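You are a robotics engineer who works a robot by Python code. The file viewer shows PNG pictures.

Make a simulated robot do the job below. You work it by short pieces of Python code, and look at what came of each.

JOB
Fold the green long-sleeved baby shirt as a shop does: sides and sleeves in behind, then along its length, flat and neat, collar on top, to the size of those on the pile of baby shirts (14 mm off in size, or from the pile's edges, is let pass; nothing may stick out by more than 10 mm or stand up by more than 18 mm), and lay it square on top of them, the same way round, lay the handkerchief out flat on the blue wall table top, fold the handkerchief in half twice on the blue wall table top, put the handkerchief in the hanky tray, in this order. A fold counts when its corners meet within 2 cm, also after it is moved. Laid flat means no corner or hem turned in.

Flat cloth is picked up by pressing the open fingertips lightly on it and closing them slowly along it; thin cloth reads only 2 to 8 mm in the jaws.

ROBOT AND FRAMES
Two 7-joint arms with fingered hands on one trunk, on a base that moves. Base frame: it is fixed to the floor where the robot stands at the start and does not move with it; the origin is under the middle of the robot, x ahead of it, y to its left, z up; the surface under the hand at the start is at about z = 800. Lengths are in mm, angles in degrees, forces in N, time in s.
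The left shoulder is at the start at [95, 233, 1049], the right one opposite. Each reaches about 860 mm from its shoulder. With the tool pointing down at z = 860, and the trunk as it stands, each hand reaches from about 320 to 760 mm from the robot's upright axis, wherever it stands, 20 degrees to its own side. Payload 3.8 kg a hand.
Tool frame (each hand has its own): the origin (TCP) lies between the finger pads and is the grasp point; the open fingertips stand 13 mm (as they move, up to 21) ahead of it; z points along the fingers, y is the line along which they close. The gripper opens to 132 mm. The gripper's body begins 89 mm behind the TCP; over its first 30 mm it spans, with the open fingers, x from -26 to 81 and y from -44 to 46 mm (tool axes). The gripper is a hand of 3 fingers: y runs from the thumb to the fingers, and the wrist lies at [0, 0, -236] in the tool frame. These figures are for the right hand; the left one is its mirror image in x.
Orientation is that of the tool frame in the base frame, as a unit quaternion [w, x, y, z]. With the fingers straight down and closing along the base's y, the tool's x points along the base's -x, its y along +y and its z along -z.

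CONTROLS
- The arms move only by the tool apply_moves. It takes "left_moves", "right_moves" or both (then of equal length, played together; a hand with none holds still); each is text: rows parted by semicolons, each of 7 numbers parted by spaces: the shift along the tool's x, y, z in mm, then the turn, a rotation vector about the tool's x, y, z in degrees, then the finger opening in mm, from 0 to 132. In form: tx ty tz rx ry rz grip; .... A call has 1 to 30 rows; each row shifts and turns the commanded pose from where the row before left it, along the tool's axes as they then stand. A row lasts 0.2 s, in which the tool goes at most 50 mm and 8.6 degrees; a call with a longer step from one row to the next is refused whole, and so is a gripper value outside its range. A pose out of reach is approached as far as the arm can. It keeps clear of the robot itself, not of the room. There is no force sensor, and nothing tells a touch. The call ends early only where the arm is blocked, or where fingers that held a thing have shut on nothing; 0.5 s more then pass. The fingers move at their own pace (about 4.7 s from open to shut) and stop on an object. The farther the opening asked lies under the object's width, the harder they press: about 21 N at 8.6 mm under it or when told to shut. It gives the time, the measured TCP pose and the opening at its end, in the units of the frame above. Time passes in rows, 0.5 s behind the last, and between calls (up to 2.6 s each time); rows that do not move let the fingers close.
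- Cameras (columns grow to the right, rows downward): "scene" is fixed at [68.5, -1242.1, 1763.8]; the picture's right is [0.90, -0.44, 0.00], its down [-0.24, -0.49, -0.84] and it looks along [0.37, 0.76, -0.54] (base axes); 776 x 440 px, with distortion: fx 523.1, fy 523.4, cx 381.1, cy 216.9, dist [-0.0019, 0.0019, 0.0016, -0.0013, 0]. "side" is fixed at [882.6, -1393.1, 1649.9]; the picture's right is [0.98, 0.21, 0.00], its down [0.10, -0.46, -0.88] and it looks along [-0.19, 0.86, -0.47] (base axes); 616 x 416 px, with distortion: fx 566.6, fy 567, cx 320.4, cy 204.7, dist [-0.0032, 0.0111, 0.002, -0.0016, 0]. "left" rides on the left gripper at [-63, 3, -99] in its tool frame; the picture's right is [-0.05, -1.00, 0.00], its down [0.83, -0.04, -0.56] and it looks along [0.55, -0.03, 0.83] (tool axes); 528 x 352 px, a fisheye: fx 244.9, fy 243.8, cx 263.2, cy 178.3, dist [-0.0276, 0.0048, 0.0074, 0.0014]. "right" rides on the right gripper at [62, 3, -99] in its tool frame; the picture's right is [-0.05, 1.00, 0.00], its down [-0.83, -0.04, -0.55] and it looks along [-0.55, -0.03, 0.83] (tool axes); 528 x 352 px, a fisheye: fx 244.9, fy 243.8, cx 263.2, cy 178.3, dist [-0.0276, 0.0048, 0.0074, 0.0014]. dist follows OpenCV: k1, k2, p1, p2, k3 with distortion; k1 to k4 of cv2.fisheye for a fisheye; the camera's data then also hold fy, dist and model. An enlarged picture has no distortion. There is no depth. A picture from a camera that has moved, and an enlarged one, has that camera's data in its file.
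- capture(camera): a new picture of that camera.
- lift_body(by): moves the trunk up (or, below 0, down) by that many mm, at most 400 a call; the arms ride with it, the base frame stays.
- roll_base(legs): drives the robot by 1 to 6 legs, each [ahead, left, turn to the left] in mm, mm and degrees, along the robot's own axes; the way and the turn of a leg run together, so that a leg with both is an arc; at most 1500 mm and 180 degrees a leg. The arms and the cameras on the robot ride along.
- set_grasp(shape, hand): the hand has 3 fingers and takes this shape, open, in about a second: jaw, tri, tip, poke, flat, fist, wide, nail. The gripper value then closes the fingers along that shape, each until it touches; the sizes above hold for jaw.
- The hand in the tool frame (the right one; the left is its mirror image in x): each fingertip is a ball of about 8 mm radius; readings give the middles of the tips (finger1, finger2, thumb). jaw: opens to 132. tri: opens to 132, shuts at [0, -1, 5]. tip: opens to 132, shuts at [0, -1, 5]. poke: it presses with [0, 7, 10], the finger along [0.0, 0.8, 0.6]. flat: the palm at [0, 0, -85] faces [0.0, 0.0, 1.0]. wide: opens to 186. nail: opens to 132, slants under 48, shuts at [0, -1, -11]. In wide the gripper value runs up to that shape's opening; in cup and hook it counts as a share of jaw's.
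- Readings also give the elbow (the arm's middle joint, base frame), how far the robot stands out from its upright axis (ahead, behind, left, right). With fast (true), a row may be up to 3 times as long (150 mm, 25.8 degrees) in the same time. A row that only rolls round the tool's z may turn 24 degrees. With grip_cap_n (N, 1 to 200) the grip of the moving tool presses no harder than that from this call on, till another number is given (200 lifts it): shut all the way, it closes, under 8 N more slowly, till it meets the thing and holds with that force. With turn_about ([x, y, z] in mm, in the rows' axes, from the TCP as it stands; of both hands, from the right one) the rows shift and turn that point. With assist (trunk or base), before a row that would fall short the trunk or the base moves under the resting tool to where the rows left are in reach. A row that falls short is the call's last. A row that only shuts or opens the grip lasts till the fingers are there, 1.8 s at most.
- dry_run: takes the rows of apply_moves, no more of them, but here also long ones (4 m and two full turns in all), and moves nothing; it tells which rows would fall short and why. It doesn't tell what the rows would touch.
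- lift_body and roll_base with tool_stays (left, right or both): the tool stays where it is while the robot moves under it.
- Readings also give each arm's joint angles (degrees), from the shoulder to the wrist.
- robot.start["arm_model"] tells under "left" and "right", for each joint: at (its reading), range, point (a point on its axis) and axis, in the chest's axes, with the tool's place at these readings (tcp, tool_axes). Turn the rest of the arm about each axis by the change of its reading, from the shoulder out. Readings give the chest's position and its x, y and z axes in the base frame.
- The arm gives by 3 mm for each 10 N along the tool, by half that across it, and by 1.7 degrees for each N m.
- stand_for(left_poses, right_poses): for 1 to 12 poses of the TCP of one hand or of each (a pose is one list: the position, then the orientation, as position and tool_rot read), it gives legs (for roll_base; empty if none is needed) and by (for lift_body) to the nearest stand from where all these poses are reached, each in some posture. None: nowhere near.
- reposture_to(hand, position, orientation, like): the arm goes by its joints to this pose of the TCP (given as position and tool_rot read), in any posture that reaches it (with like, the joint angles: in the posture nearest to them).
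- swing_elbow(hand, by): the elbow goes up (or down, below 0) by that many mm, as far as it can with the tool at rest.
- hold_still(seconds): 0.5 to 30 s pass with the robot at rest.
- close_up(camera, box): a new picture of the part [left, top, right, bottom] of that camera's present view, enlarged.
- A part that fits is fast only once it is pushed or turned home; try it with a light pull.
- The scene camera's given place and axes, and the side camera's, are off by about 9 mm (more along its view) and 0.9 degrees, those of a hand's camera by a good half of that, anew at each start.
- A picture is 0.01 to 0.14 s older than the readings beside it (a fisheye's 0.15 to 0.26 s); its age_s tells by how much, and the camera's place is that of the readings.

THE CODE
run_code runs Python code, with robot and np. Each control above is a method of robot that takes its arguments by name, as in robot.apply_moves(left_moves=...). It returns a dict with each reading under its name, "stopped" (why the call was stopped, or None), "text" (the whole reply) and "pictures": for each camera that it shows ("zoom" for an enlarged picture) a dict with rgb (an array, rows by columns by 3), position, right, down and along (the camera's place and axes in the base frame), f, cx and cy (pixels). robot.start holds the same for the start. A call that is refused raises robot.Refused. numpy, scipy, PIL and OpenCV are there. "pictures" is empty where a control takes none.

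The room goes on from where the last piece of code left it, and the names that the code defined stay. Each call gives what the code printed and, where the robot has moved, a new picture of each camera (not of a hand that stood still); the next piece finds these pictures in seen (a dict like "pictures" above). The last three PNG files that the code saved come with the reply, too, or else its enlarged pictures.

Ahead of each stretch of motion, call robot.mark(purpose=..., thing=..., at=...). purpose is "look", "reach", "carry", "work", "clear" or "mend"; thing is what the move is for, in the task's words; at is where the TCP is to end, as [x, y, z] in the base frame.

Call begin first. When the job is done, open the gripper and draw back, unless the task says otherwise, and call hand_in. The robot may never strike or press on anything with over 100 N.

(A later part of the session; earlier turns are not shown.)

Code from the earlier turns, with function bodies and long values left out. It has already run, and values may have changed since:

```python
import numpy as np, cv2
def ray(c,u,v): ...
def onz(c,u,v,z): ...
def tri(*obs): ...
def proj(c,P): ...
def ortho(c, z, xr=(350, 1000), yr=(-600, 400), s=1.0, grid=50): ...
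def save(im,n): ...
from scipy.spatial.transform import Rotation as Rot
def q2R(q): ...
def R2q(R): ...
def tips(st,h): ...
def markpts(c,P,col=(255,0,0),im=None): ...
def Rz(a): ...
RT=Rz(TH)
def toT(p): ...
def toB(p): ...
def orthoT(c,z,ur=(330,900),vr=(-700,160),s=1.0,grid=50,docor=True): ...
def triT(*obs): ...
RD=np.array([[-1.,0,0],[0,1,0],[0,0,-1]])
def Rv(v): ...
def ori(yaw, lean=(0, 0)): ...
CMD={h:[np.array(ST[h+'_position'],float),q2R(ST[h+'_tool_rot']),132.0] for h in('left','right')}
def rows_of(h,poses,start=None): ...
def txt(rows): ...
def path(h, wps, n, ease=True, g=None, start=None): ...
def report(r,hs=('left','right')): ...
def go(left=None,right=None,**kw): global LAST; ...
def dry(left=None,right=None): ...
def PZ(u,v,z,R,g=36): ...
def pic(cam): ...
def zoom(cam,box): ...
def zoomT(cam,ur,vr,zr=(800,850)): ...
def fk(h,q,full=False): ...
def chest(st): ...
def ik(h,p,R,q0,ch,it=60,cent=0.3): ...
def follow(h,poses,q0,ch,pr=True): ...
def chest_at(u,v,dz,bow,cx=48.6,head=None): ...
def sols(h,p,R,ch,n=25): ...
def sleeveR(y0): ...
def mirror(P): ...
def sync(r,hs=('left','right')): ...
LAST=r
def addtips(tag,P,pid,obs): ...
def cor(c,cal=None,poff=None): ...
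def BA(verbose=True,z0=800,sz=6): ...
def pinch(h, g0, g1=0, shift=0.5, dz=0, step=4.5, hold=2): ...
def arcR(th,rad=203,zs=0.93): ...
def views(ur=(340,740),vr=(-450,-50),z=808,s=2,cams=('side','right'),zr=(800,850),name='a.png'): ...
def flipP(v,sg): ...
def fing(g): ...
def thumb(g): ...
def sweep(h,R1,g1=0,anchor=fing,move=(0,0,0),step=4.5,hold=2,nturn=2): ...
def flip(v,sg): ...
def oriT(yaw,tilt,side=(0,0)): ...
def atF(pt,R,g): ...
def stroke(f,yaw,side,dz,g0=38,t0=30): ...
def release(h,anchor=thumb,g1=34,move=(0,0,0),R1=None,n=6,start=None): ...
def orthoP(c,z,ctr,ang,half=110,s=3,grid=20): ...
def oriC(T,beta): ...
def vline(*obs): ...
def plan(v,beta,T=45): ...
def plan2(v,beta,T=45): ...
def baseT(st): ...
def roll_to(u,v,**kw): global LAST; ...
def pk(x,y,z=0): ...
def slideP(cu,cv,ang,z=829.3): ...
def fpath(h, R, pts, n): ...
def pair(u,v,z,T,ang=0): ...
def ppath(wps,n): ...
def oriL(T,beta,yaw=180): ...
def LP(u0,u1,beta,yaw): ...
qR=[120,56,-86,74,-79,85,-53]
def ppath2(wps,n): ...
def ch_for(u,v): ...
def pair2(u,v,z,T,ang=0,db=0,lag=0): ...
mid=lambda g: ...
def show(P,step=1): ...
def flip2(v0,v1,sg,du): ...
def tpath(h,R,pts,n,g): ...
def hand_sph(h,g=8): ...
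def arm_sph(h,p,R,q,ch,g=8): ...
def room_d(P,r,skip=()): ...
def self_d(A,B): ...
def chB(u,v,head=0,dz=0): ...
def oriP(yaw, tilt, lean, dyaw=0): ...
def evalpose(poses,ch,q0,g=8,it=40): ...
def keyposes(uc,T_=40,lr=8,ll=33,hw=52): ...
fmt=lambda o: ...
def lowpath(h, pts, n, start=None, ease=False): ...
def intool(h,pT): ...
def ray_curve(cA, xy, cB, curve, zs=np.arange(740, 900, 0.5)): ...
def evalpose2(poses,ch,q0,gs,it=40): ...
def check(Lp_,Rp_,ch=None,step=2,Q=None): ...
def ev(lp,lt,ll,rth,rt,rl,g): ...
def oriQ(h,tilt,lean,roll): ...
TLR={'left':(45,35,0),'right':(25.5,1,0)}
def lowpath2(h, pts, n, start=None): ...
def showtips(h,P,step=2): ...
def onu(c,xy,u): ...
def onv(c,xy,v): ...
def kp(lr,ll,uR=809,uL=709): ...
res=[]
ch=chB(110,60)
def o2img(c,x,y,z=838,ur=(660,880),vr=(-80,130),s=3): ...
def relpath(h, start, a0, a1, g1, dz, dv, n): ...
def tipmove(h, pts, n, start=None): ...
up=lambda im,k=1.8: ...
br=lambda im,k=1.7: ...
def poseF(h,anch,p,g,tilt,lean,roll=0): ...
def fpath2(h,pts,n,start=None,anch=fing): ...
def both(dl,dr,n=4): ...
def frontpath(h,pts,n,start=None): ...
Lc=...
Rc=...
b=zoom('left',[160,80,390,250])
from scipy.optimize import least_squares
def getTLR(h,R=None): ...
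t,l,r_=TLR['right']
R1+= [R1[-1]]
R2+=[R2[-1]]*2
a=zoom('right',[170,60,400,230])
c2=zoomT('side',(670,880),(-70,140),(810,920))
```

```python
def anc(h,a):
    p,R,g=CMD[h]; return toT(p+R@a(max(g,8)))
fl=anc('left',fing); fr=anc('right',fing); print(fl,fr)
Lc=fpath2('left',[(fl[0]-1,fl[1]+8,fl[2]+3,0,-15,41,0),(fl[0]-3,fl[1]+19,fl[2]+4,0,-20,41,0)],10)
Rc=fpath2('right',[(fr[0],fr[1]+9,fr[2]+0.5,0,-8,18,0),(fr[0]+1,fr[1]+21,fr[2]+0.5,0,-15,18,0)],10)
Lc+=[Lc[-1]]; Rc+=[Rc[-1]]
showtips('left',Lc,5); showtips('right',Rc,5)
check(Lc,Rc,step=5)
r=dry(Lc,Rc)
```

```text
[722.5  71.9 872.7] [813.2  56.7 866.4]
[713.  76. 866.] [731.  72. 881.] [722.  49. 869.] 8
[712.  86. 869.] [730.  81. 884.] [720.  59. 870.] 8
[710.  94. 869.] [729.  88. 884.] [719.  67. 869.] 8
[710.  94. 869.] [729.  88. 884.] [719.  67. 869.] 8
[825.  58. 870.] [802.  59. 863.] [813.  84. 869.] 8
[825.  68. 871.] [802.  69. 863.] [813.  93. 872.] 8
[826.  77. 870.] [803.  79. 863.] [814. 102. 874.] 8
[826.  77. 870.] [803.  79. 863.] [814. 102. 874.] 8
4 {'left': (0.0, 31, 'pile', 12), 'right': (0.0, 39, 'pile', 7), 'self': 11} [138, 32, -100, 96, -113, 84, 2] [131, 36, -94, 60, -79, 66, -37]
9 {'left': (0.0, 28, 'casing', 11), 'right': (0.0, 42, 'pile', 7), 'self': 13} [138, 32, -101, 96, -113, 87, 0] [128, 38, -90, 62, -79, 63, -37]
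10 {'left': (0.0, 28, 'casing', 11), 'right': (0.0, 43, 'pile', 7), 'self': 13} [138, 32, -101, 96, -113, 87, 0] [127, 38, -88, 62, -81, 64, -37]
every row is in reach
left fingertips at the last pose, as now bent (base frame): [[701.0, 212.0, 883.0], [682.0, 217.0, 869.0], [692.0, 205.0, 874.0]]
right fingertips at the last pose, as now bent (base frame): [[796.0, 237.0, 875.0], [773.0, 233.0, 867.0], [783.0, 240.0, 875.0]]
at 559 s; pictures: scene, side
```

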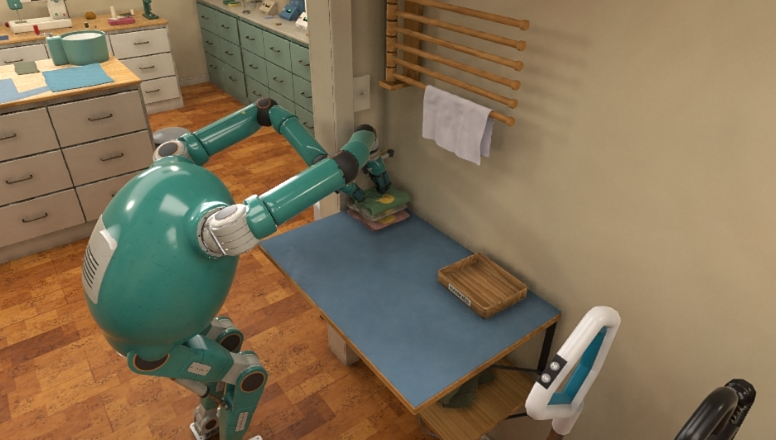

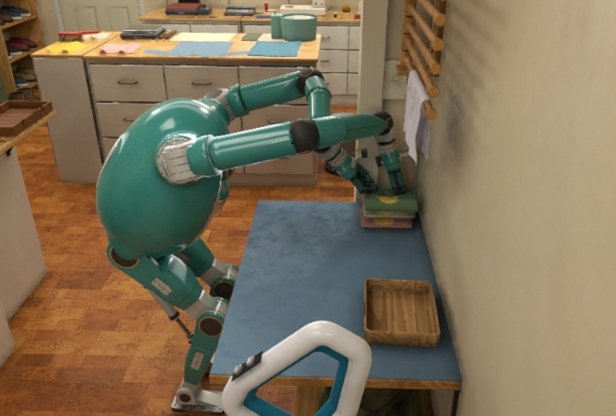

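```python
robot.mark(purpose='work',thing='green baby shirt: draw the top half level with the hem',at=[float(x) for x in Lc[-1][0]])
go(left=Lc,right=Rc,grip_cap_n=12)
TLR['left']=(-20,41,0); TLR['right']=(-15,18,0)
a=zoom('right',[140,30,470,320]); b=zoom('left',[150,0,470,260]); c1=zoomT('scene',(670,880),(-70,140),(810,920))
save(br(a['rgb'],1.5),'a.png'); save(br(b['rgb'],1.5),'b.png'); save(c1['rgb'],'c.png')
```

```text
t 561.0
left T [716.1  78.2 877.8] err [-0.1  0.2  1.8] rot err 0.2 w 1.2 tips [[-12.3, 3.0, 3.6], [11.2, 5.9, 4.5], [-0.6, -5.3, 1.5]] tipz [883.9 869.7 875.3] q [138.9, 31.5, -101.5, 95.8, -112.5, 86.3, 0.1]
right T [813.5  88.5 875.4] err [0.8 0.1 0.8] rot err 0.2 w 0.0 tips [[11.8, 2.3, 3.3], [-12.3, 2.7, 4.1], [0.1, -2.9, 0.8]] tipz [875.3 867.2 875.4] q [130.6, 37.9, -94.3, 61.7, -75.2, 60.6, -37.6]
at 561 s; pictures: scene, right, left, side, a.png, b.png, c.png
```

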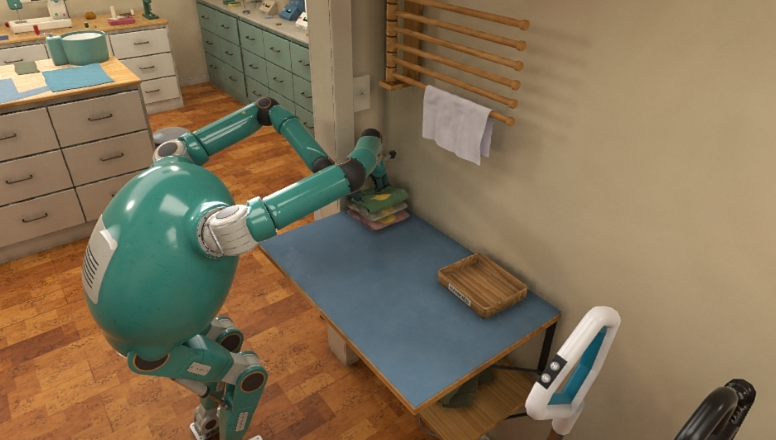

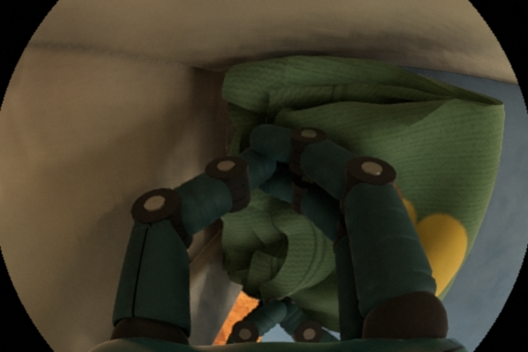

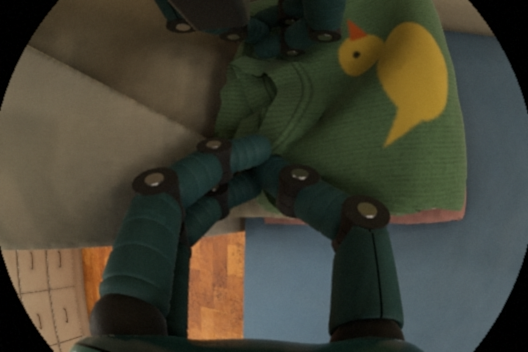

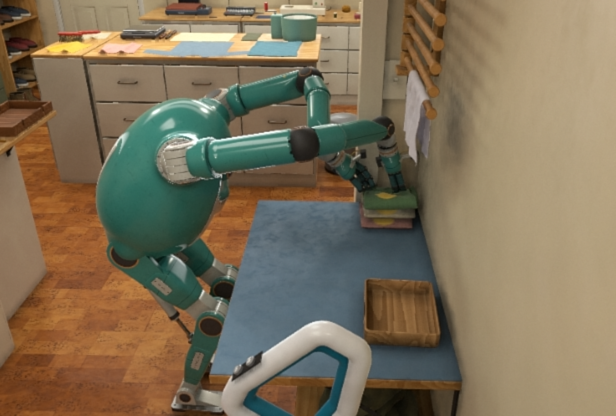

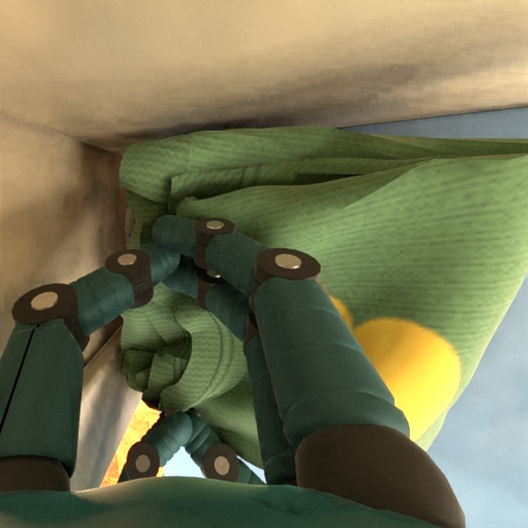

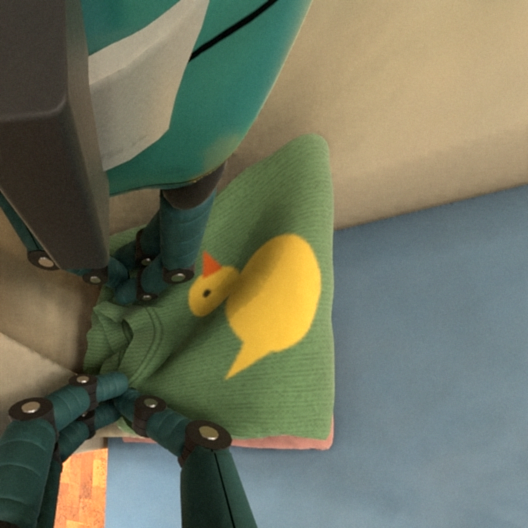

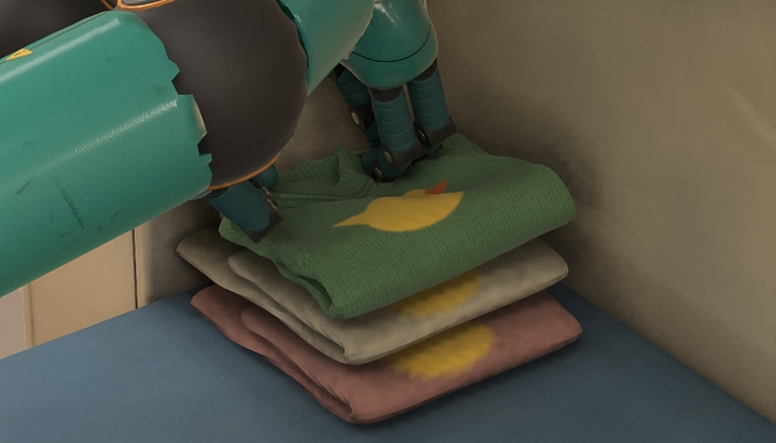

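```python
fl=anc('left',fing); tr=anc('right',thumb); print(fl,tr)
Ld=fpath2('left',[(fl[0],fl[1],fl[2]+8,7,-20,41,0),(fl[0]-4,fl[1],fl[2]+25,14,-18,43,0),(fl[0]-14,fl[1]-2,fl[2]+42,20,-14,46,0)],8)
Rd=lowpath2('right',[(tr[0],tr[1],tr[2]+9,7,-15,18,0),(tr[0]-1,tr[1]-5,tr[2]+35,14,-11,19,0),(tr[0]-4,tr[1]-28,tr[2]+70,20,-4,22,0)],8)
Ld+=[Ld[-1]]; Rd+=[Rd[-1]]
showtips('left',Ld,4); showtips('right',Rd,4)
check(Ld,Rd,step=3)
```

```text
[719.5  90.9 876.7] [814.  102.  874.1]
[710.  94. 872.] [729.  88. 887.] [719.  67. 872.] 8
[707.  93. 894.] [724.  88. 910.] [715.  61. 893.] 14
[697.  91. 910.] [714.  87. 927.] [705.  53. 910.] 20
[697.  91. 910.] [714.  87. 927.] [705.  53. 910.] 20
[826.  77. 877.] [803.  79. 870.] [814. 102. 880.] 8
[824.  60. 917.] [801.  61. 909.] [812.  93. 919.] 16
[821.  37. 945.] [799.  37. 936.] [810.  74. 944.] 20
[821.  37. 945.] [799.  37. 936.] [810.  74. 944.] 20
2 {'left': (0.0, 28, 'casing', 11), 'right': (0.0, 38, 'leftwall', 9), 'self': 17} [140, 32, -100, 96, -112, 87, -1] [132, 38, -92, 61, -77, 65, -37]
5 {'left': (0.0, 28, 'casing', 12), 'right': (0.0, 35, 'leftwall', 18), 'self': 26} [141, 34, -99, 100, -114, 87, 3] [135, 38, -91, 62, -81, 71, -36]
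8 {'left': (0.0, 28, 'casing', 15), 'right': (0.0, 34, 'back', 26), 'self': 33} [141, 36, -98, 104, -115, 87, 6] [136, 40, -90, 64, -85, 75, -36]
at 561 s; pictures: none, as the robot has not moved
```

```python
robot.mark(purpose='clear',thing='green baby shirt',at=[float(x) for x in Ld[-1][0]])
go(left=Ld,right=Rd,grip_cap_n=12)
TLR['left']=(-14,46,0); TLR['right']=(-4,22,0)
c1=zoomT('scene',(670,880),(-70,140),(810,920)); c2=zoomT('side',(670,880),(-70,140),(810,920))
cl=pic('left'); cr=pic('right')
save(np.hstack([br(orthoT(cor(c),866,(660,890),(-80,150),3),1.4) if False else br(orthoT(c,866,(660,890),(-80,150),3),1.4) for c in (cl,cr)]),'a.png')
save(c1['rgb'],'b.png'); save(c2['rgb'],'c.png')
```

```text
t 563.2
left T [702.3  70.8 919. ] err [0.4 0.5 1.4] rot err 0.3 w 19.2 tips [[-11.8, 18.3, 5.0], [12.1, 18.6, 5.5], [0.3, -19.4, 2.6]] tipz [928.3 911.3 912.4] q [141.9, 35.7, -98.6, 103.6, -115.1, 86.6, 6.1]
right T [809.4  54.9 946.7] err [1.  0.2 0. ] rot err 0.2 w 19.4 tips [[11.7, 17.7, 5.2], [-11.9, 18.4, 4.9], [-0.1, -18.9, 4.2]] tipz [945.  936.4 944.1] q [139.4, 39.4, -96.9, 63.5, -78.7, 70.8, -36.7]
at 563 s; pictures: scene, right, left, side, a.png, b.png, c.png
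```

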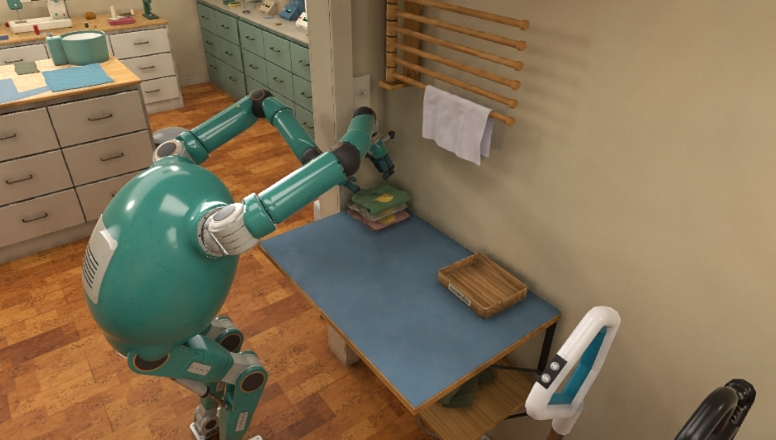

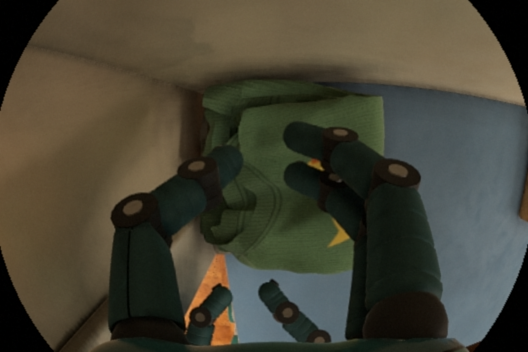

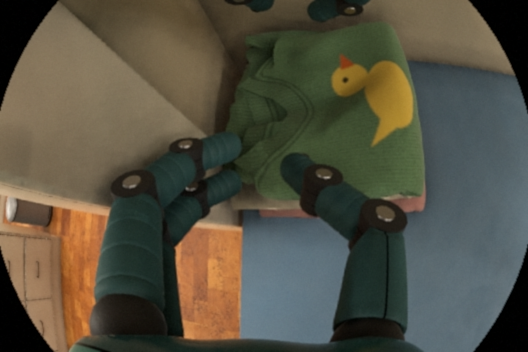

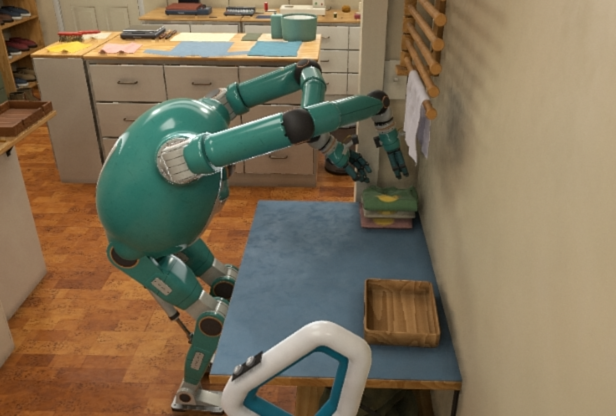

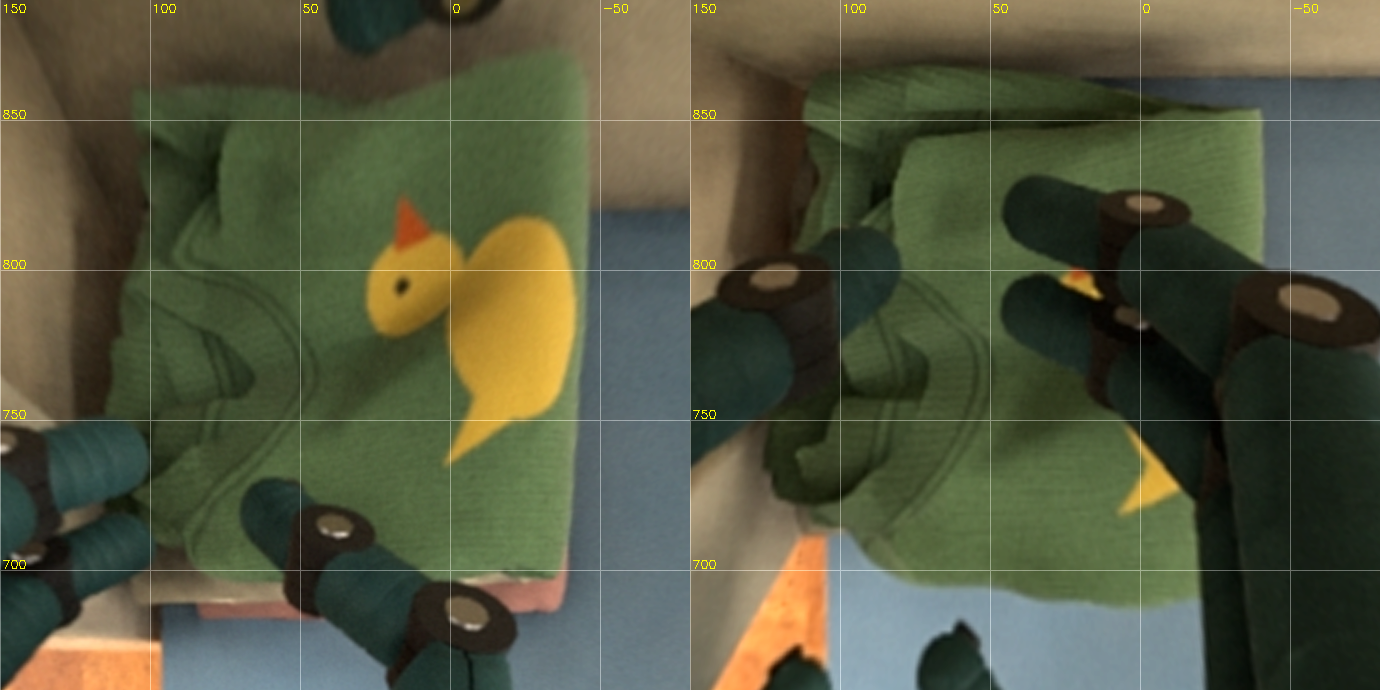

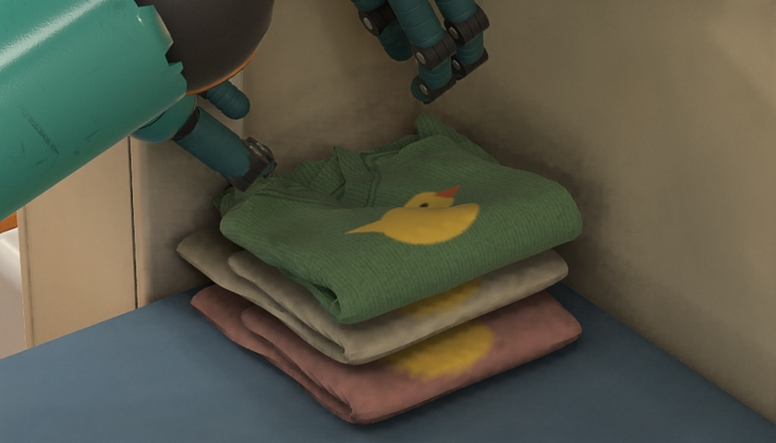

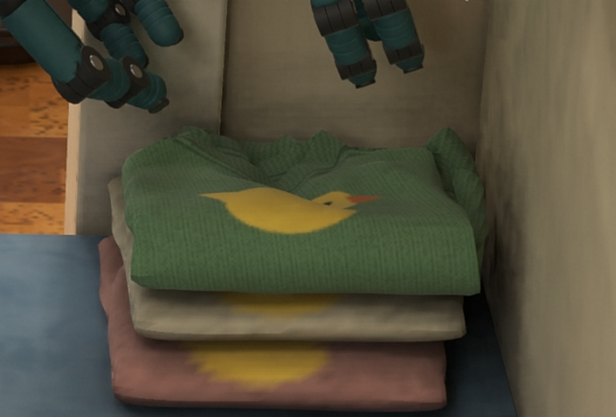

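```python
zl=zoom('left',[205,5,445,235]); zr_=zoom('right',[180,60,410,290])
save(up(br(zl['rgb'],1.5),2),'a.png'); save(up(br(zr_['rgb'],1.6),2),'b.png')
print(zl['rgb'].shape, zr_['rgb'].shape, c1['rgb'].shape, c2['rgb'].shape)
```

```text
(528, 528, 3) (528, 528, 3) (443, 776, 3) (417, 616, 3)
at 563 s; pictures: a.png, b.png
```

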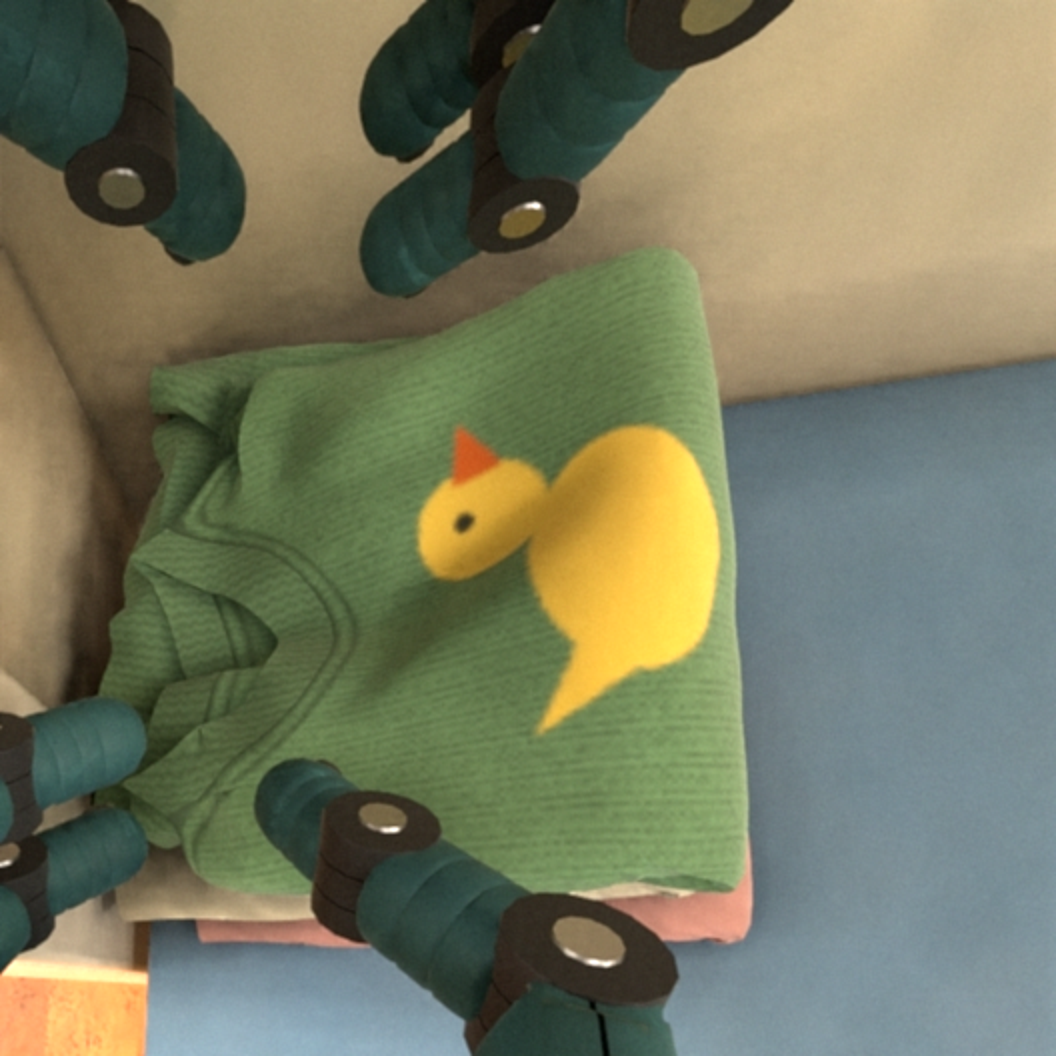

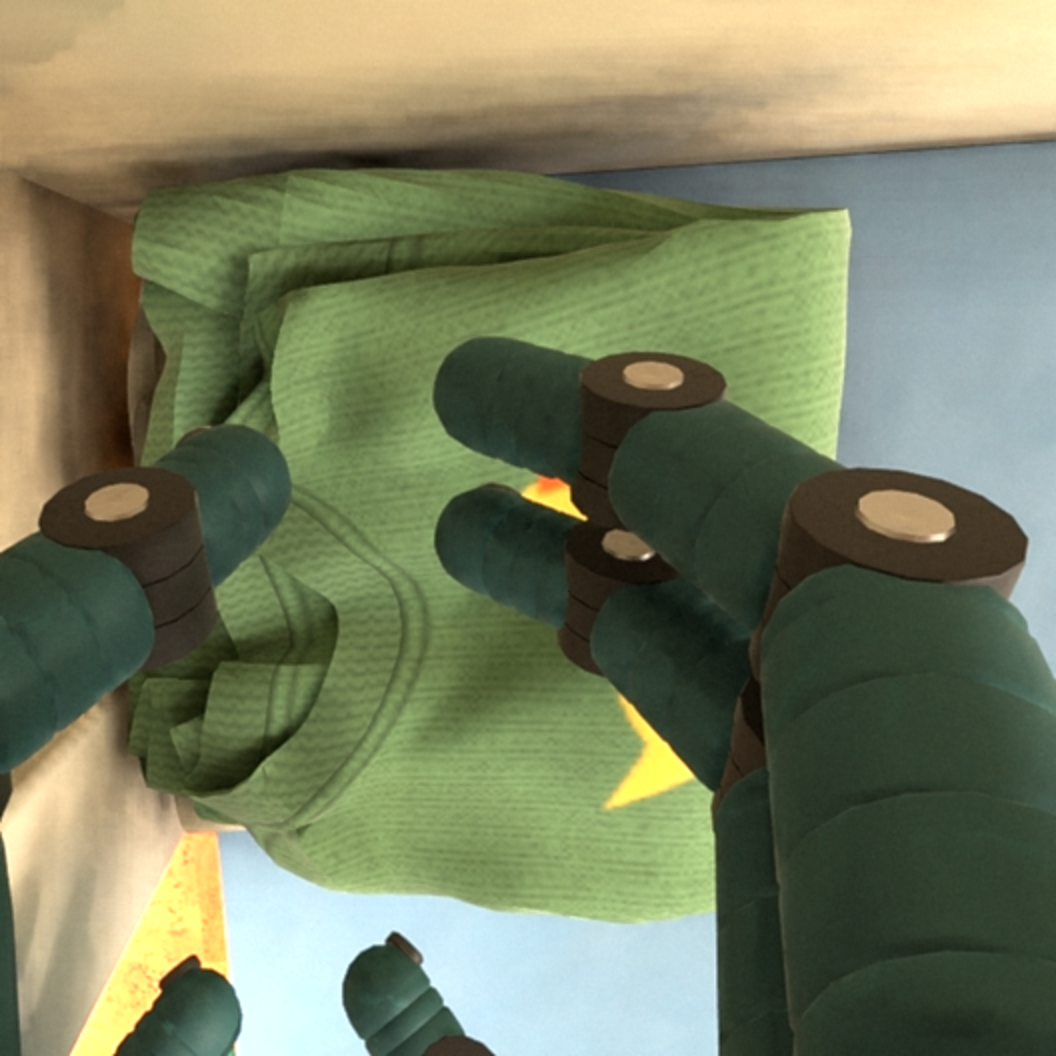

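```python
def T(n,*o):
    p,e=triT(*o); print(n,np.round(p,1),np.round(e,1))
T('tail',(zl,269,368.5),(zr_,302.5,404),(c1,346,234),(c2,197,195))
T('beak',(zl,230.5,213),(c1,459,186),(c2,379,197))
T('eye',(zl,232,261),(c1,423,206),(c2,327,203))
T('collarV',(zl,138.5,320),(zr_,168.5,302.5))
T('farhem',(zl,76.5,184),(zr_,67.5,107.5),(c1,421,112),(c2,447,128))
T('nearfold',(zl,366,444),(c1,340,323),(c2,137,287))
T('far shoulder',(zl,128,190),(zr_,143,148),(c2,428,150))
for nm,(x,y) in {'fold far':(424,105),'fold mid':(418,225),'hem far':(67,120),'hem mid':(72,225),'hem near':(64,375),'hem near2':(73,392),'far edge':(160,85),'far edge2':(260,86),'near edge':(310,460),'near edge2':(170,445)}.items():
    print(nm,[np.round(toT(onz(cor(zr_),x,y,z))[:2],0).tolist() for z in(853,865,877)])
for nm,(x,y) in {'fold near':(373,420),'fold mid':(367,280),'fold far':(350,145),'hem':(55,315),'hem2':(46,400),'hem3':(76,230),'beige corner':(60,460),'near edge':(120,445)}.items():
    print('L',nm,[np.round(toT(onz(cor(zl),x,y,z))[:2],0).tolist() for z in(845,853,865,877)])
print(toT(zl['position']),toT(zr_['position']))
```

```text
tail [727.4   7.3 881.6] [1.9 2.4 0.9 0.1]
beak [813.   17.3 877.6] [0.5 0.8 0.3]
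eye [788.5  17.3 873.4] [0.5 1.2 0.8]
collarV [768.6  68.2 858.2] [2.6 2.6]
farhem [856.7 106.8 870.6] [3.5 3.8 2.7 1.2]
nearfold [697.1 -36.8 857.6] [2.4 4.  2.3]
far shoulder [841.7  73.4 874.9] [2.8 2.6 0.8]
fold far [[855.0, -46.0], [853.0, -41.0], [852.0, -36.0]]
fold mid [[802.0, -47.0], [804.0, -42.0], [805.0, -37.0]]
hem far [[858.0, 115.0], [856.0, 111.0], [854.0, 107.0]]
hem mid [[808.0, 118.0], [809.0, 114.0], [810.0, 109.0]]
hem near [[727.0, 131.0], [733.0, 126.0], [739.0, 121.0]]
hem near2 [[717.0, 127.0], [724.0, 122.0], [730.0, 117.0]]
far edge [[870.0, 70.0], [868.0, 69.0], [866.0, 67.0]]
far edge2 [[867.0, 25.0], [865.0, 26.0], [863.0, 27.0]]
near edge [[678.0, 0.0], [687.0, 2.0], [695.0, 5.0]]
near edge2 [[686.0, 75.0], [694.0, 73.0], [702.0, 71.0]]
L fold near [[712.0, -49.0], [711.0, -45.0], [708.0, -39.0], [706.0, -34.0]]
L fold mid [[789.0, -55.0], [784.0, -51.0], [777.0, -45.0], [770.0, -39.0]]
L fold far [[879.0, -57.0], [870.0, -53.0], [857.0, -46.0], [844.0, -40.0]]
L hem [[783.0, 121.0], [779.0, 118.0], [772.0, 113.0], [765.0, 108.0]]
L hem2 [[727.0, 123.0], [724.0, 120.0], [721.0, 115.0], [718.0, 110.0]]
L hem3 [[846.0, 111.0], [838.0, 108.0], [828.0, 104.0], [817.0, 99.0]]
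L beige corner [[690.0, 112.0], [690.0, 109.0], [688.0, 104.0], [687.0, 100.0]]
L near edge [[699.0, 77.0], [698.0, 75.0], [696.0, 73.0], [695.0, 71.0]]
[ 674.5   46.  1029.8] [ 830.8   43.1 1061.5]
at 563 s; pictures: none, as the robot has not moved
```

```python
import cv2
def ymask(im,box=None):
    im=im.astype(float); m=((im[...,0]>im[...,1]*1.05)&(im[...,0]>im[...,2]*2.2)&(im[...,0]>100)).astype(np.uint8)
    n,lab,st,_=cv2.connectedComponentsWithStats(m); 
    if box is not None:
        x,y=box; k=lab[y,x]
    return (lab==k).astype(np.uint8)
ml=ymask(zl['rgb'],(310,270)); m1=ymask(c1['rgb'],(430,228)); m2=ymask(c2['rgb'],(280,215))
def sd(m): return cv2.distanceTransform(m,cv2.DIST_L2,3)-cv2.distanceTransform(1-m,cv2.DIST_L2,3)
s1,s2=sd(m1),sd(m2)
cnt=max(cv2.findContours(ml,cv2.RETR_EXTERNAL,cv2.CHAIN_APPROX_NONE)[0],key=len)[:,0]
Z=np.arange(855,900,0.5); C1,C2,CL=cor(c1),cor(c2),cor(zl)
for x,y in cnt[::18]:
    P=np.array([onz(CL,x,y,z) for z in Z]); a=np.round(proj(C1,P)).astype(int); b=np.round(proj(C2,P)).astype(int)
    e=np.abs(s1[a[:,1],a[:,0]])+np.abs(s2[b[:,1],b[:,0]]); k=e.argmin(); print((x,y),np.round(toT(P[k])),round(float(e[k]),1))
```

```text
(np.int32(312), np.int32(213)) [797. -15. 890.] 6.7
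(np.int32(294), np.int32(222)) [792.  -7. 892.] 2.3
(np.int32(279), np.int32(239)) [787.  -1. 888.] 4.8
(np.int32(267), np.int32(235)) [799.   1. 877.] 1.9
(np.int32(249), np.int32(229)) [802.   9. 879.] 2.3
(np.int32(231), np.int32(215)) [812.  17. 878.] 5.1
(np.int32(227), np.int32(230)) [805.  19. 876.] 1.9
(np.int32(216), np.int32(247)) [796.  24. 876.] 1.9
(np.int32(209), np.int32(265)) [792.  27. 868.] 1.9
(np.int32(214), np.int32(283)) [779.  26. 871.] 1.9
(np.int32(232), np.int32(287)) [772.  18. 877.] 2.3
(np.int32(244), np.int32(279)) [773.  13. 880.] 4.6
(np.int32(251), np.int32(272)) [778.   9. 878.] 3.3
(np.int32(267), np.int32(266)) [778.   3. 882.] 1.9
(np.int32(266), np.int32(284)) [766.   5. 886.] 3.3
(np.int32(271), np.int32(302)) [756.   4. 888.] 1.9
(np.int32(285), np.int32(320)) [755.  -6. 872.] 1.9
(np.int32(281), np.int32(338)) [740.   1. 886.] 2.3
(np.int32(273), np.int32(356)) [733.   4. 884.] 1.9
(np.int32(281), np.int32(359)) [731.   1. 884.] 4.6
(np.int32(299), np.int32(347)) [735.  -5. 887.] 2.3
(np.int32(317), np.int32(335)) [741. -14. 884.] 1.9
(np.int32(335), np.int32(330)) [743. -20. 885.] 1.9
(np.int32(351), np.int32(316)) [749. -27. 884.] 1.9
(np.int32(355), np.int32(298)) [758. -30. 882.] 1.9
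(np.int32(358), np.int32(280)) [766. -32. 883.] 1.9
(np.int32(357), np.int32(262)) [774. -32. 884.] 1.9
(np.int32(352), np.int32(244)) [782. -31. 886.] 1.9
(np.int32(344), np.int32(226)) [790. -27. 888.] 1.9
(np.int32(327), np.int32(214)) [796. -21. 890.] 3.3
at 563 s; pictures: none, as the robot has not moved
```

```python
z3=zoom('right',[185,70,265,170]); save(up(br(z3['rgb'],2.2),2),'a.png'); print(z3['rgb'].shape)
```

```text
(528, 528, 3)
at 563 s; pictures: a.png
```

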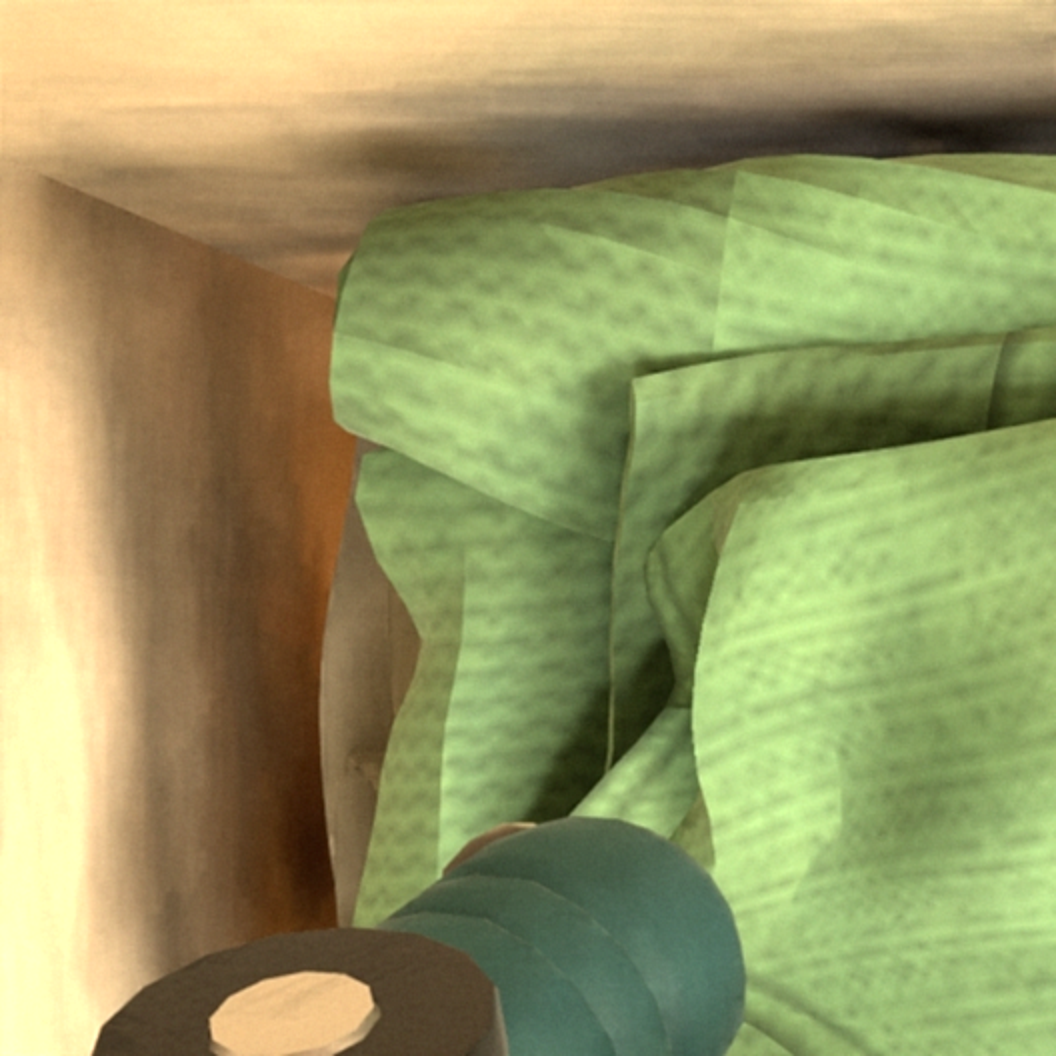

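```python
C3=cor(z3)
for nm,(x,y) in {'beige end':(160,345),'beige end2':(178,235),'beige end3':(168,460)}.items():
    print(nm,[np.round(toT(onz(C3,x,y,z))[:2],0).tolist() for z in(828,838,848)])
print('corner',[np.round(toT(onu(C3,x,y,876)),0).tolist() if True else 0 for x,y in((20,88),(167,148))])
ch=chest(LAST); qR=LAST['right_joint angles']
res=[]
for yaw in(90,100,110,120):
  for tilt in(-10,-15,-20):
    for lean in(0,5,10):
      for g in(100,120):
        R=ori(yaw,(-lean,tilt)); 
        for ut in(775,790):
            tp=np.array([ut,128,849.]); p=toB(tp)-R@thumb(g)
            q,e,m,el=ik('right',p,R,qR,ch,it=40)
            P,r=arm_sph('right',p,R,q,ch,g); idx=[i for i in range(len(P)) if i!=10]
            rd=room_d(P[idx],r[idx]); f=P[[0,5]]
            res.append((yaw,tilt,lean,g,ut,round(e,1),round(m),round(rd['leftwall']),round(rd['casing']),round(rd['pile']),round(rd['table']),round(rd['switch']),np.round(f).astype(int).tolist()))
for x in res:
    if x[5]<1 and x[7]>=1 and x[8]>=5 and x[9]>=3 and x[10]>=8: print(x)
```

```text
beige end [[826.0, 129.0], [826.0, 126.0], [826.0, 122.0]]
beige end2 [[848.0, 123.0], [847.0, 120.0], [846.0, 116.0]]
beige end3 [[802.0, 130.0], [803.0, 126.0], [804.0, 123.0]]
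Traceback (most recent call last):
  File "code298", line 4, in <module>
    print('corner',[np.round(toT(onu(C3,x,y,876)),0).tolist() if True else 0 for x,y in((20,88),(167,148))])
                                 ~~~^^^^^^^^^^^^
TypeError: onu() takes 3 positional arguments but 4 were given
at 563 s; pictures: none, as the robot has not moved
```

```python
def rayT(c,x,y):
    C=cor(c); o=toT(C['position']); p=toT(onz(C,x,y,o[2]-100)); return o,(p-o)
for x,y in((20,88),(167,148)):
    o,d=rayT(z3,x,y); print('corner',np.round(o+d*(876-o[0])/d[0],1))
ch=chest(LAST); qR=LAST['right_joint angles']
res=[]
for yaw in(90,100,110,120):
  for tilt in(-10,-15,-20):
    for lean in(0,5,10):
      for g in(100,120):
        R=ori(yaw,(-lean,tilt)); 
        for ut in(780,):
            tp=np.array([ut,129,849.]); p=toB(tp)-R@thumb(g)
            q,e,m,el=ik('right',p,R,qR,ch,it=40)
            P,r=arm_sph('right',p,R,q,ch,g); idx=[i for i in range(len(P)) if i!=10]
            rd=room_d(P[idx],r[idx]); f=P[[0,5]]
            res.append((yaw,tilt,lean,g,ut,round(float(e),1),round(m),round(rd['leftwall']),round(rd['casing']),round(rd['pile']),round(rd['table']),round(rd['switch']),np.round(f).astype(int).tolist()))
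for x in res:
    if x[5]<1 and x[7]>=1 and x[8]>=5 and x[9]>=3 and x[10]>=8: print(x)
```

```text
corner [876.  147.7 839.3]
corner [876.  147.7 756.8]
(90, -20, 0, 100, 780, 0.0, 42, 7, 8, 9, 34, 68, [[662, 118, 844], [662, 141, 852]])
(90, -20, 0, 120, 780, 0.0, 41, 7, 12, 10, 34, 70, [[642, 118, 844], [642, 141, 852]])
(90, -20, 5, 100, 780, 0.0, 41, 7, 7, 9, 24, 77, [[663, 120, 834], [663, 142, 842]])
(90, -20, 5, 120, 780, 0.0, 41, 7, 11, 10, 23, 81, [[643, 120, 832], [643, 143, 841]])
(90, -20, 10, 100, 780, 0.0, 40, 7, 6, 10, 15, 89, [[665, 122, 824], [664, 144, 832]])
(90, -20, 10, 120, 780, 0.0, 40, 7, 9, 10, 11, 94, [[645, 122, 821], [644, 145, 829]])
(100, -15, 0, 100, 780, 0.0, 41, 4, 10, 10, 30, 59, [[666, 98, 840], [662, 121, 846]])
(100, -15, 0, 120, 780, 0.0, 40, 4, 12, 11, 29, 62, [[647, 95, 839], [643, 118, 845]])
(100, -15, 5, 100, 780, 0.0, 40, 4, 9, 10, 20, 68, [[667, 99, 830], [663, 122, 836]])
(100, -15, 5, 120, 780, 0.0, 40, 4, 11, 11, 18, 73, [[648, 96, 828], [643, 119, 833]])
(100, -15, 10, 100, 780, 0.0, 40, 4, 8, 11, 10, 81, [[669, 101, 820], [664, 124, 826]])
(100, -20, 0, 100, 780, 0.0, 42, 5, 12, 9, 27, 77, [[666, 99, 837], [662, 121, 845]])
(100, -20, 0, 120, 780, 0.0, 42, 6, 22, 10, 26, 80, [[647, 96, 836], [643, 118, 844]])
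(100, -20, 5, 100, 780, 0.0, 42, 6, 10, 10, 18, 85, [[667, 101, 828], [663, 123, 835]])
(100, -20, 5, 120, 780, 0.0, 42, 6, 21, 10, 15, 90, [[648, 98, 825], [643, 120, 832]])
(100, -20, 10, 100, 780, 0.0, 41, 6, 8, 10, 8, 96, [[669, 102, 818], [664, 125, 825]])
(110, -10, 0, 100, 780, 0.0, 40, 1, 8, 6, 29, 49, [[674, 78, 839], [665, 101, 843]])
(110, -10, 0, 120, 780, 0.0, 40, 2, 11, 11, 28, 53, [[655, 72, 838], [647, 94, 842]])
(110, -10, 5, 100, 780, 0.0, 39, 1, 8, 5, 20, 58, [[675, 79, 830], [666, 102, 833]])
(110, -10, 5, 120, 780, 0.0, 39, 2, 11, 12, 17, 65, [[656, 73, 827], [648, 95, 830]])
(110, -10, 10, 100, 780, 0.0, 39, 1, 7, 4, 11, 72, [[676, 80, 821], [668, 102, 823]])
(110, -15, 0, 100, 780, 0.0, 41, 3, 17, 6, 25, 66, [[674, 79, 835], [665, 101, 841]])
(110, -15, 0, 120, 780, 0.0, 41, 3, 21, 11, 23, 71, [[655, 73, 833], [647, 95, 839]])
(110, -15, 5, 100, 780, 0.0, 41, 3, 17, 5, 16, 74, [[675, 81, 826], [666, 103, 831]])
(110, -15, 5, 120, 780, 0.0, 41, 3, 19, 11, 12, 81, [[656, 74, 822], [648, 96, 828]])
(110, -20, 0, 100, 780, 0.0, 43, 4, 25, 6, 21, 85, [[674, 81, 831], [665, 102, 838]])
(110, -20, 0, 120, 780, 0.0, 43, 5, 27, 10, 18, 90, [[655, 74, 828], [647, 96, 836]])
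(110, -20, 5, 100, 780, 0.0, 43, 4, 23, 5, 12, 92, [[675, 83, 822], [666, 104, 829]])
(110, -20, 5, 120, 780, 0.0, 43, 5, 25, 11, 8, 98, [[656, 76, 818], [648, 98, 825]])
(120, -10, 0, 120, 780, 0.0, 40, 1, 19, 12, 24, 60, [[667, 51, 834], [655, 72, 838]])
(120, -10, 5, 120, 780, 0.0, 40, 1, 17, 12, 15, 70, [[668, 52, 825], [656, 73, 827]])
(120, -15, 0, 120, 780, 0.0, 42, 3, 25, 11, 18, 79, [[667, 53, 828], [655, 73, 833]])
(120, -15, 5, 120, 780, 0.0, 42, 3, 22, 11, 8, 87, [[668, 54, 818], [656, 74, 822]])
(120, -20, 0, 120, 780, 0.0, 44, 4, 28, 11, 11, 99, [[667, 55, 821], [655, 74, 828]])
at 563 s; pictures: none, as the robot has not moved
```

```python
def oriH(a,yaw=90,dyaw=0): return RT@Rz(np.radians(dyaw))@Rv([0,-a,0])@Rz(np.radians(yaw))@RD    # a: 0 down, 90 ahead, 135 ahead and up
print(np.round(RT.T@oriH(135),2))
Lp=path('left',[((660,80,945),oriH(50,10)),((590,150,990),oriH(65,55)),((560,195,1020),oriH(85,90))],22,g=list(np.linspace(20,30,22)))
Rpat=ori(95,(-6,-3))
hold=[tuple(CMD['right'])]*3
Rp=hold+path('right',[((785,15,950),ori(140,(-14,-4))),((775,-13,925),Rpat),((775,-14,900),Rpat)],19,g=list(np.linspace(22,76,14))+[76]*5)
Rp2=path('right',[((775,-14,876),Rpat)],6,start=Rp[-1])
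showtips('right',Rp+Rp2,4)
check(Lp,Rp+Rp2,step=3)
r=dry(Lp+[Lp[-1]]*6,Rp+Rp2)
```

```text
[[ 0.   0.7  0.7]
 [-1.   0.  -0. ]
 [-0.  -0.7  0.7]]
[821.  37. 945.] [799.  37. 936.] [810.  74. 944.] 20
[817.  28. 945.] [794.  30. 937.] [808.  72. 946.] 26
[791.  -4. 943.] [770.   7. 937.] [805.  55. 951.] 43
[764. -25. 938.] [748.  -7. 936.] [811.  34. 953.] 59
[738. -33. 927.] [730. -11. 927.] [821.   8. 942.] 76
[731. -29. 897.] [729.  -6. 898.] [822. -10. 908.] 76
[731. -30. 877.] [729.  -6. 879.] [822. -10. 889.] 76
[731. -30. 865.] [729.  -6. 867.] [822. -10. 877.] 76
2 {'left': (0.0, 28, 'casing', 13), 'right': (0.0, 32, 'back', 26), 'self': 48} [141, 40, -96, 110, -117, 87, 15] [138, 40, -93, 64, -82, 73, -36]
5 {'left': (0.0, 22, 'casing', 23), 'right': (0.0, 33, 'back', 30), 'self': 87} [141, 46, -92, 122, -122, 88, 34] [137, 41, -91, 64, -83, 76, -28]
8 {'left': (0.0, 12, 'casing', 39), 'right': (0.0, 34, 'back', 39), 'self': 117} [142, 49, -91, 132, -125, 93, 56] [136, 43, -89, 65, -81, 79, -14]
11 {'left': (0.0, 2, 'casing', 58), 'right': (0.0, 33, 'rack', 41), 'self': 148} [145, 52, -93, 142, -128, 99, 77] [135, 44, -88, 64, -79, 82, 1]
14 {'left': (44.8, 0, 'casing', 75), 'right': (0.0, 31, 'rack', 40), 'self': 182} [149, 54, -98, 144, -132, 104, 100] [135, 45, -88, 63, -77, 84, 16]
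17 {'left': (104.6, 0, 'casing', 92), 'right': (0.0, 29, 'back', 34), 'self': 214} [155, 53, -108, 144, -140, 110, 125] [134, 45, -89, 61, -75, 86, 30]
20 {'left': (125.4, 0, 'casing', 102), 'right': (0.0, 31, 'back', 32), 'self': 226} [162, 47, -119, 144, -142, 115, 148] [131, 45, -89, 61, -74, 84, 38]
23 {'left': (126.7, 0, 'casing', 103), 'right': (0.0, 32, 'pile', 26), 'self': 231} [164, 45, -121, 144, -142, 115, 152] [130, 45, -89, 62, -75, 83, 39]
26 {'left': (126.9, 0, 'casing', 103), 'right': (0.0, 33, 'pile', 12), 'self': 235} [164, 45, -121, 144, -142, 115, 152] [129, 45, -89, 63, -76, 82, 39]
27 {'left': (126.9, 0, 'casing', 103), 'right': (0.0, 34, 'pile', 9), 'self': 236} [164, 45, -121, 144, -142, 115, 152] [128, 45, -89, 63, -76, 81, 39]
left hand would fall short: row 14, 15, 16, 17, 18, 19, 20, 21 (row 14: joint 4, 6 at its end (1 is at the shoulder); short by 13.0 mm and 6.0 degrees; the last pose is in reach with the trunk moved by -200.0 mm; with assist the robot looks for a place from which the rows are in reach)
left fingertips at the last pose, as now bent (base frame): [[516.0, 308.0, 1003.0], [521.0, 284.0, 1003.0], [520.0, 297.0, 1040.0]]
right fingertips at the last pose, as now bent (base frame): [[752.0, 113.0, 868.0], [745.0, 136.0, 869.0], [784.0, 135.0, 874.0]]
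at 563 s; pictures: scene, side
```

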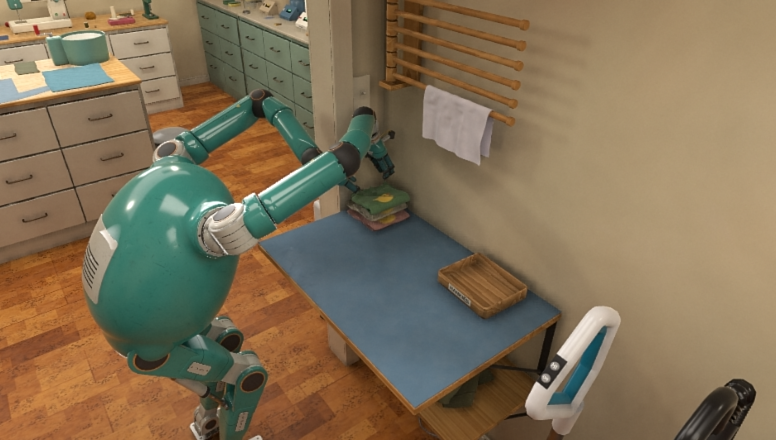

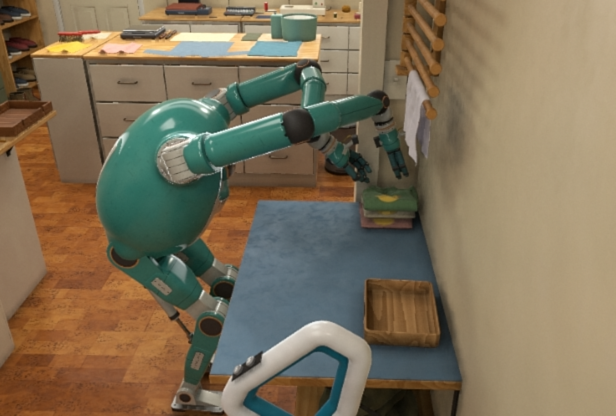

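```python
Lp=path('left',[((665,80,945),oriH(42,5)),((610,140,965),oriH(32,20)),((570,205,975),oriH(22,40))],18,g=list(np.linspace(20,30,18)))
Rpat=ori(95,(0,-2))
hold=[tuple(CMD['right'])]*3
Rp=hold+path('right',[((785,15,950),ori(140,(-12,-4))),((773,-13,925),Rpat),((773,-15,902),Rpat)],18,g=list(np.linspace(22,70,13))+[70]*5)
Rp2=path('right',[((773,-15,876),Rpat)],6,start=Rp[-1]); Rp2+=[Rp2[-1]]*3
showtips('right',Rp+Rp2,6)
check(Lp,Rp+Rp2,step=3)
r=dry(Lp+[Lp[-1]]*12,Rp+Rp2)
```

```text
[821.  37. 945.] [799.  37. 936.] [810.  74. 944.] 20
[804.  11. 944.] [782.  17. 938.] [806.  63. 949.] 34
[761. -26. 939.] [746.  -7. 937.] [811.  30. 950.] 58
[731. -29. 918.] [729.  -5. 918.] [817.  -9. 919.] 70
[731. -31. 878.] [729.  -7. 879.] [817. -11. 880.] 70
[731. -31. 870.] [729.  -7. 871.] [817. -11. 872.] 70
2 {'left': (0.0, 29, 'casing', 10), 'right': (0.0, 32, 'back', 26), 'self': 38} [141, 40, -95, 107, -114, 86, 10] [138, 40, -93, 64, -82, 73, -36]
5 {'left': (0.0, 29, 'casing', 16), 'right': (0.0, 33, 'back', 29), 'self': 62} [140, 47, -88, 115, -111, 85, 18] [137, 40, -91, 64, -82, 76, -28]
8 {'left': (0.0, 23, 'casing', 34), 'right': (0.0, 34, 'back', 37), 'self': 113} [140, 54, -84, 121, -103, 87, 24] [136, 42, -89, 63, -79, 81, -14]
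11 {'left': (0.0, 19, 'casing', 58), 'right': (0.0, 31, 'rack', 35), 'self': 153} [140, 61, -80, 125, -94, 88, 30] [135, 43, -88, 60, -76, 84, 1]
14 {'left': (0.0, 17, 'casing', 74), 'right': (0.0, 26, 'rack', 36), 'self': 188} [139, 68, -78, 127, -87, 89, 36] [135, 41, -90, 55, -73, 89, 15]
17 {'left': (0.0, 16, 'casing', 81), 'right': (0.0, 24, 'back', 32), 'self': 202} [139, 72, -76, 128, -83, 90, 39] [134, 39, -92, 49, -69, 91, 29]
20 {'left': (0.0, 16, 'casing', 81), 'right': (0.0, 26, 'back', 31), 'self': 210} [138, 72, -76, 128, -83, 90, 39] [132, 40, -92, 51, -69, 89, 32]
23 {'left': (0.0, 16, 'casing', 81), 'right': (0.0, 27, 'pile', 27), 'self': 213} [138, 72, -76, 128, -83, 90, 39] [131, 40, -93, 52, -69, 88, 33]
26 {'left': (0.0, 16, 'casing', 81), 'right': (0.0, 28, 'pile', 14), 'self': 214} [138, 72, -76, 128, -83, 90, 39] [130, 40, -93, 53, -70, 87, 33]
29 {'left': (0.0, 16, 'casing', 81), 'right': (0.0, 28, 'pile', 14), 'self': 214} [138, 72, -76, 128, -83, 90, 39] [130, 40, -93, 53, -70, 87, 33]
every row is in reach
left fingertips at the last pose, as now bent (base frame): [[519.0, 328.0, 970.0], [505.0, 310.0, 963.0], [538.0, 295.0, 977.0]]
right fingertips at the last pose, as now bent (base frame): [[750.0, 111.0, 870.0], [743.0, 135.0, 871.0], [782.0, 133.0, 872.0]]
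at 563 s; pictures: scene, side
```

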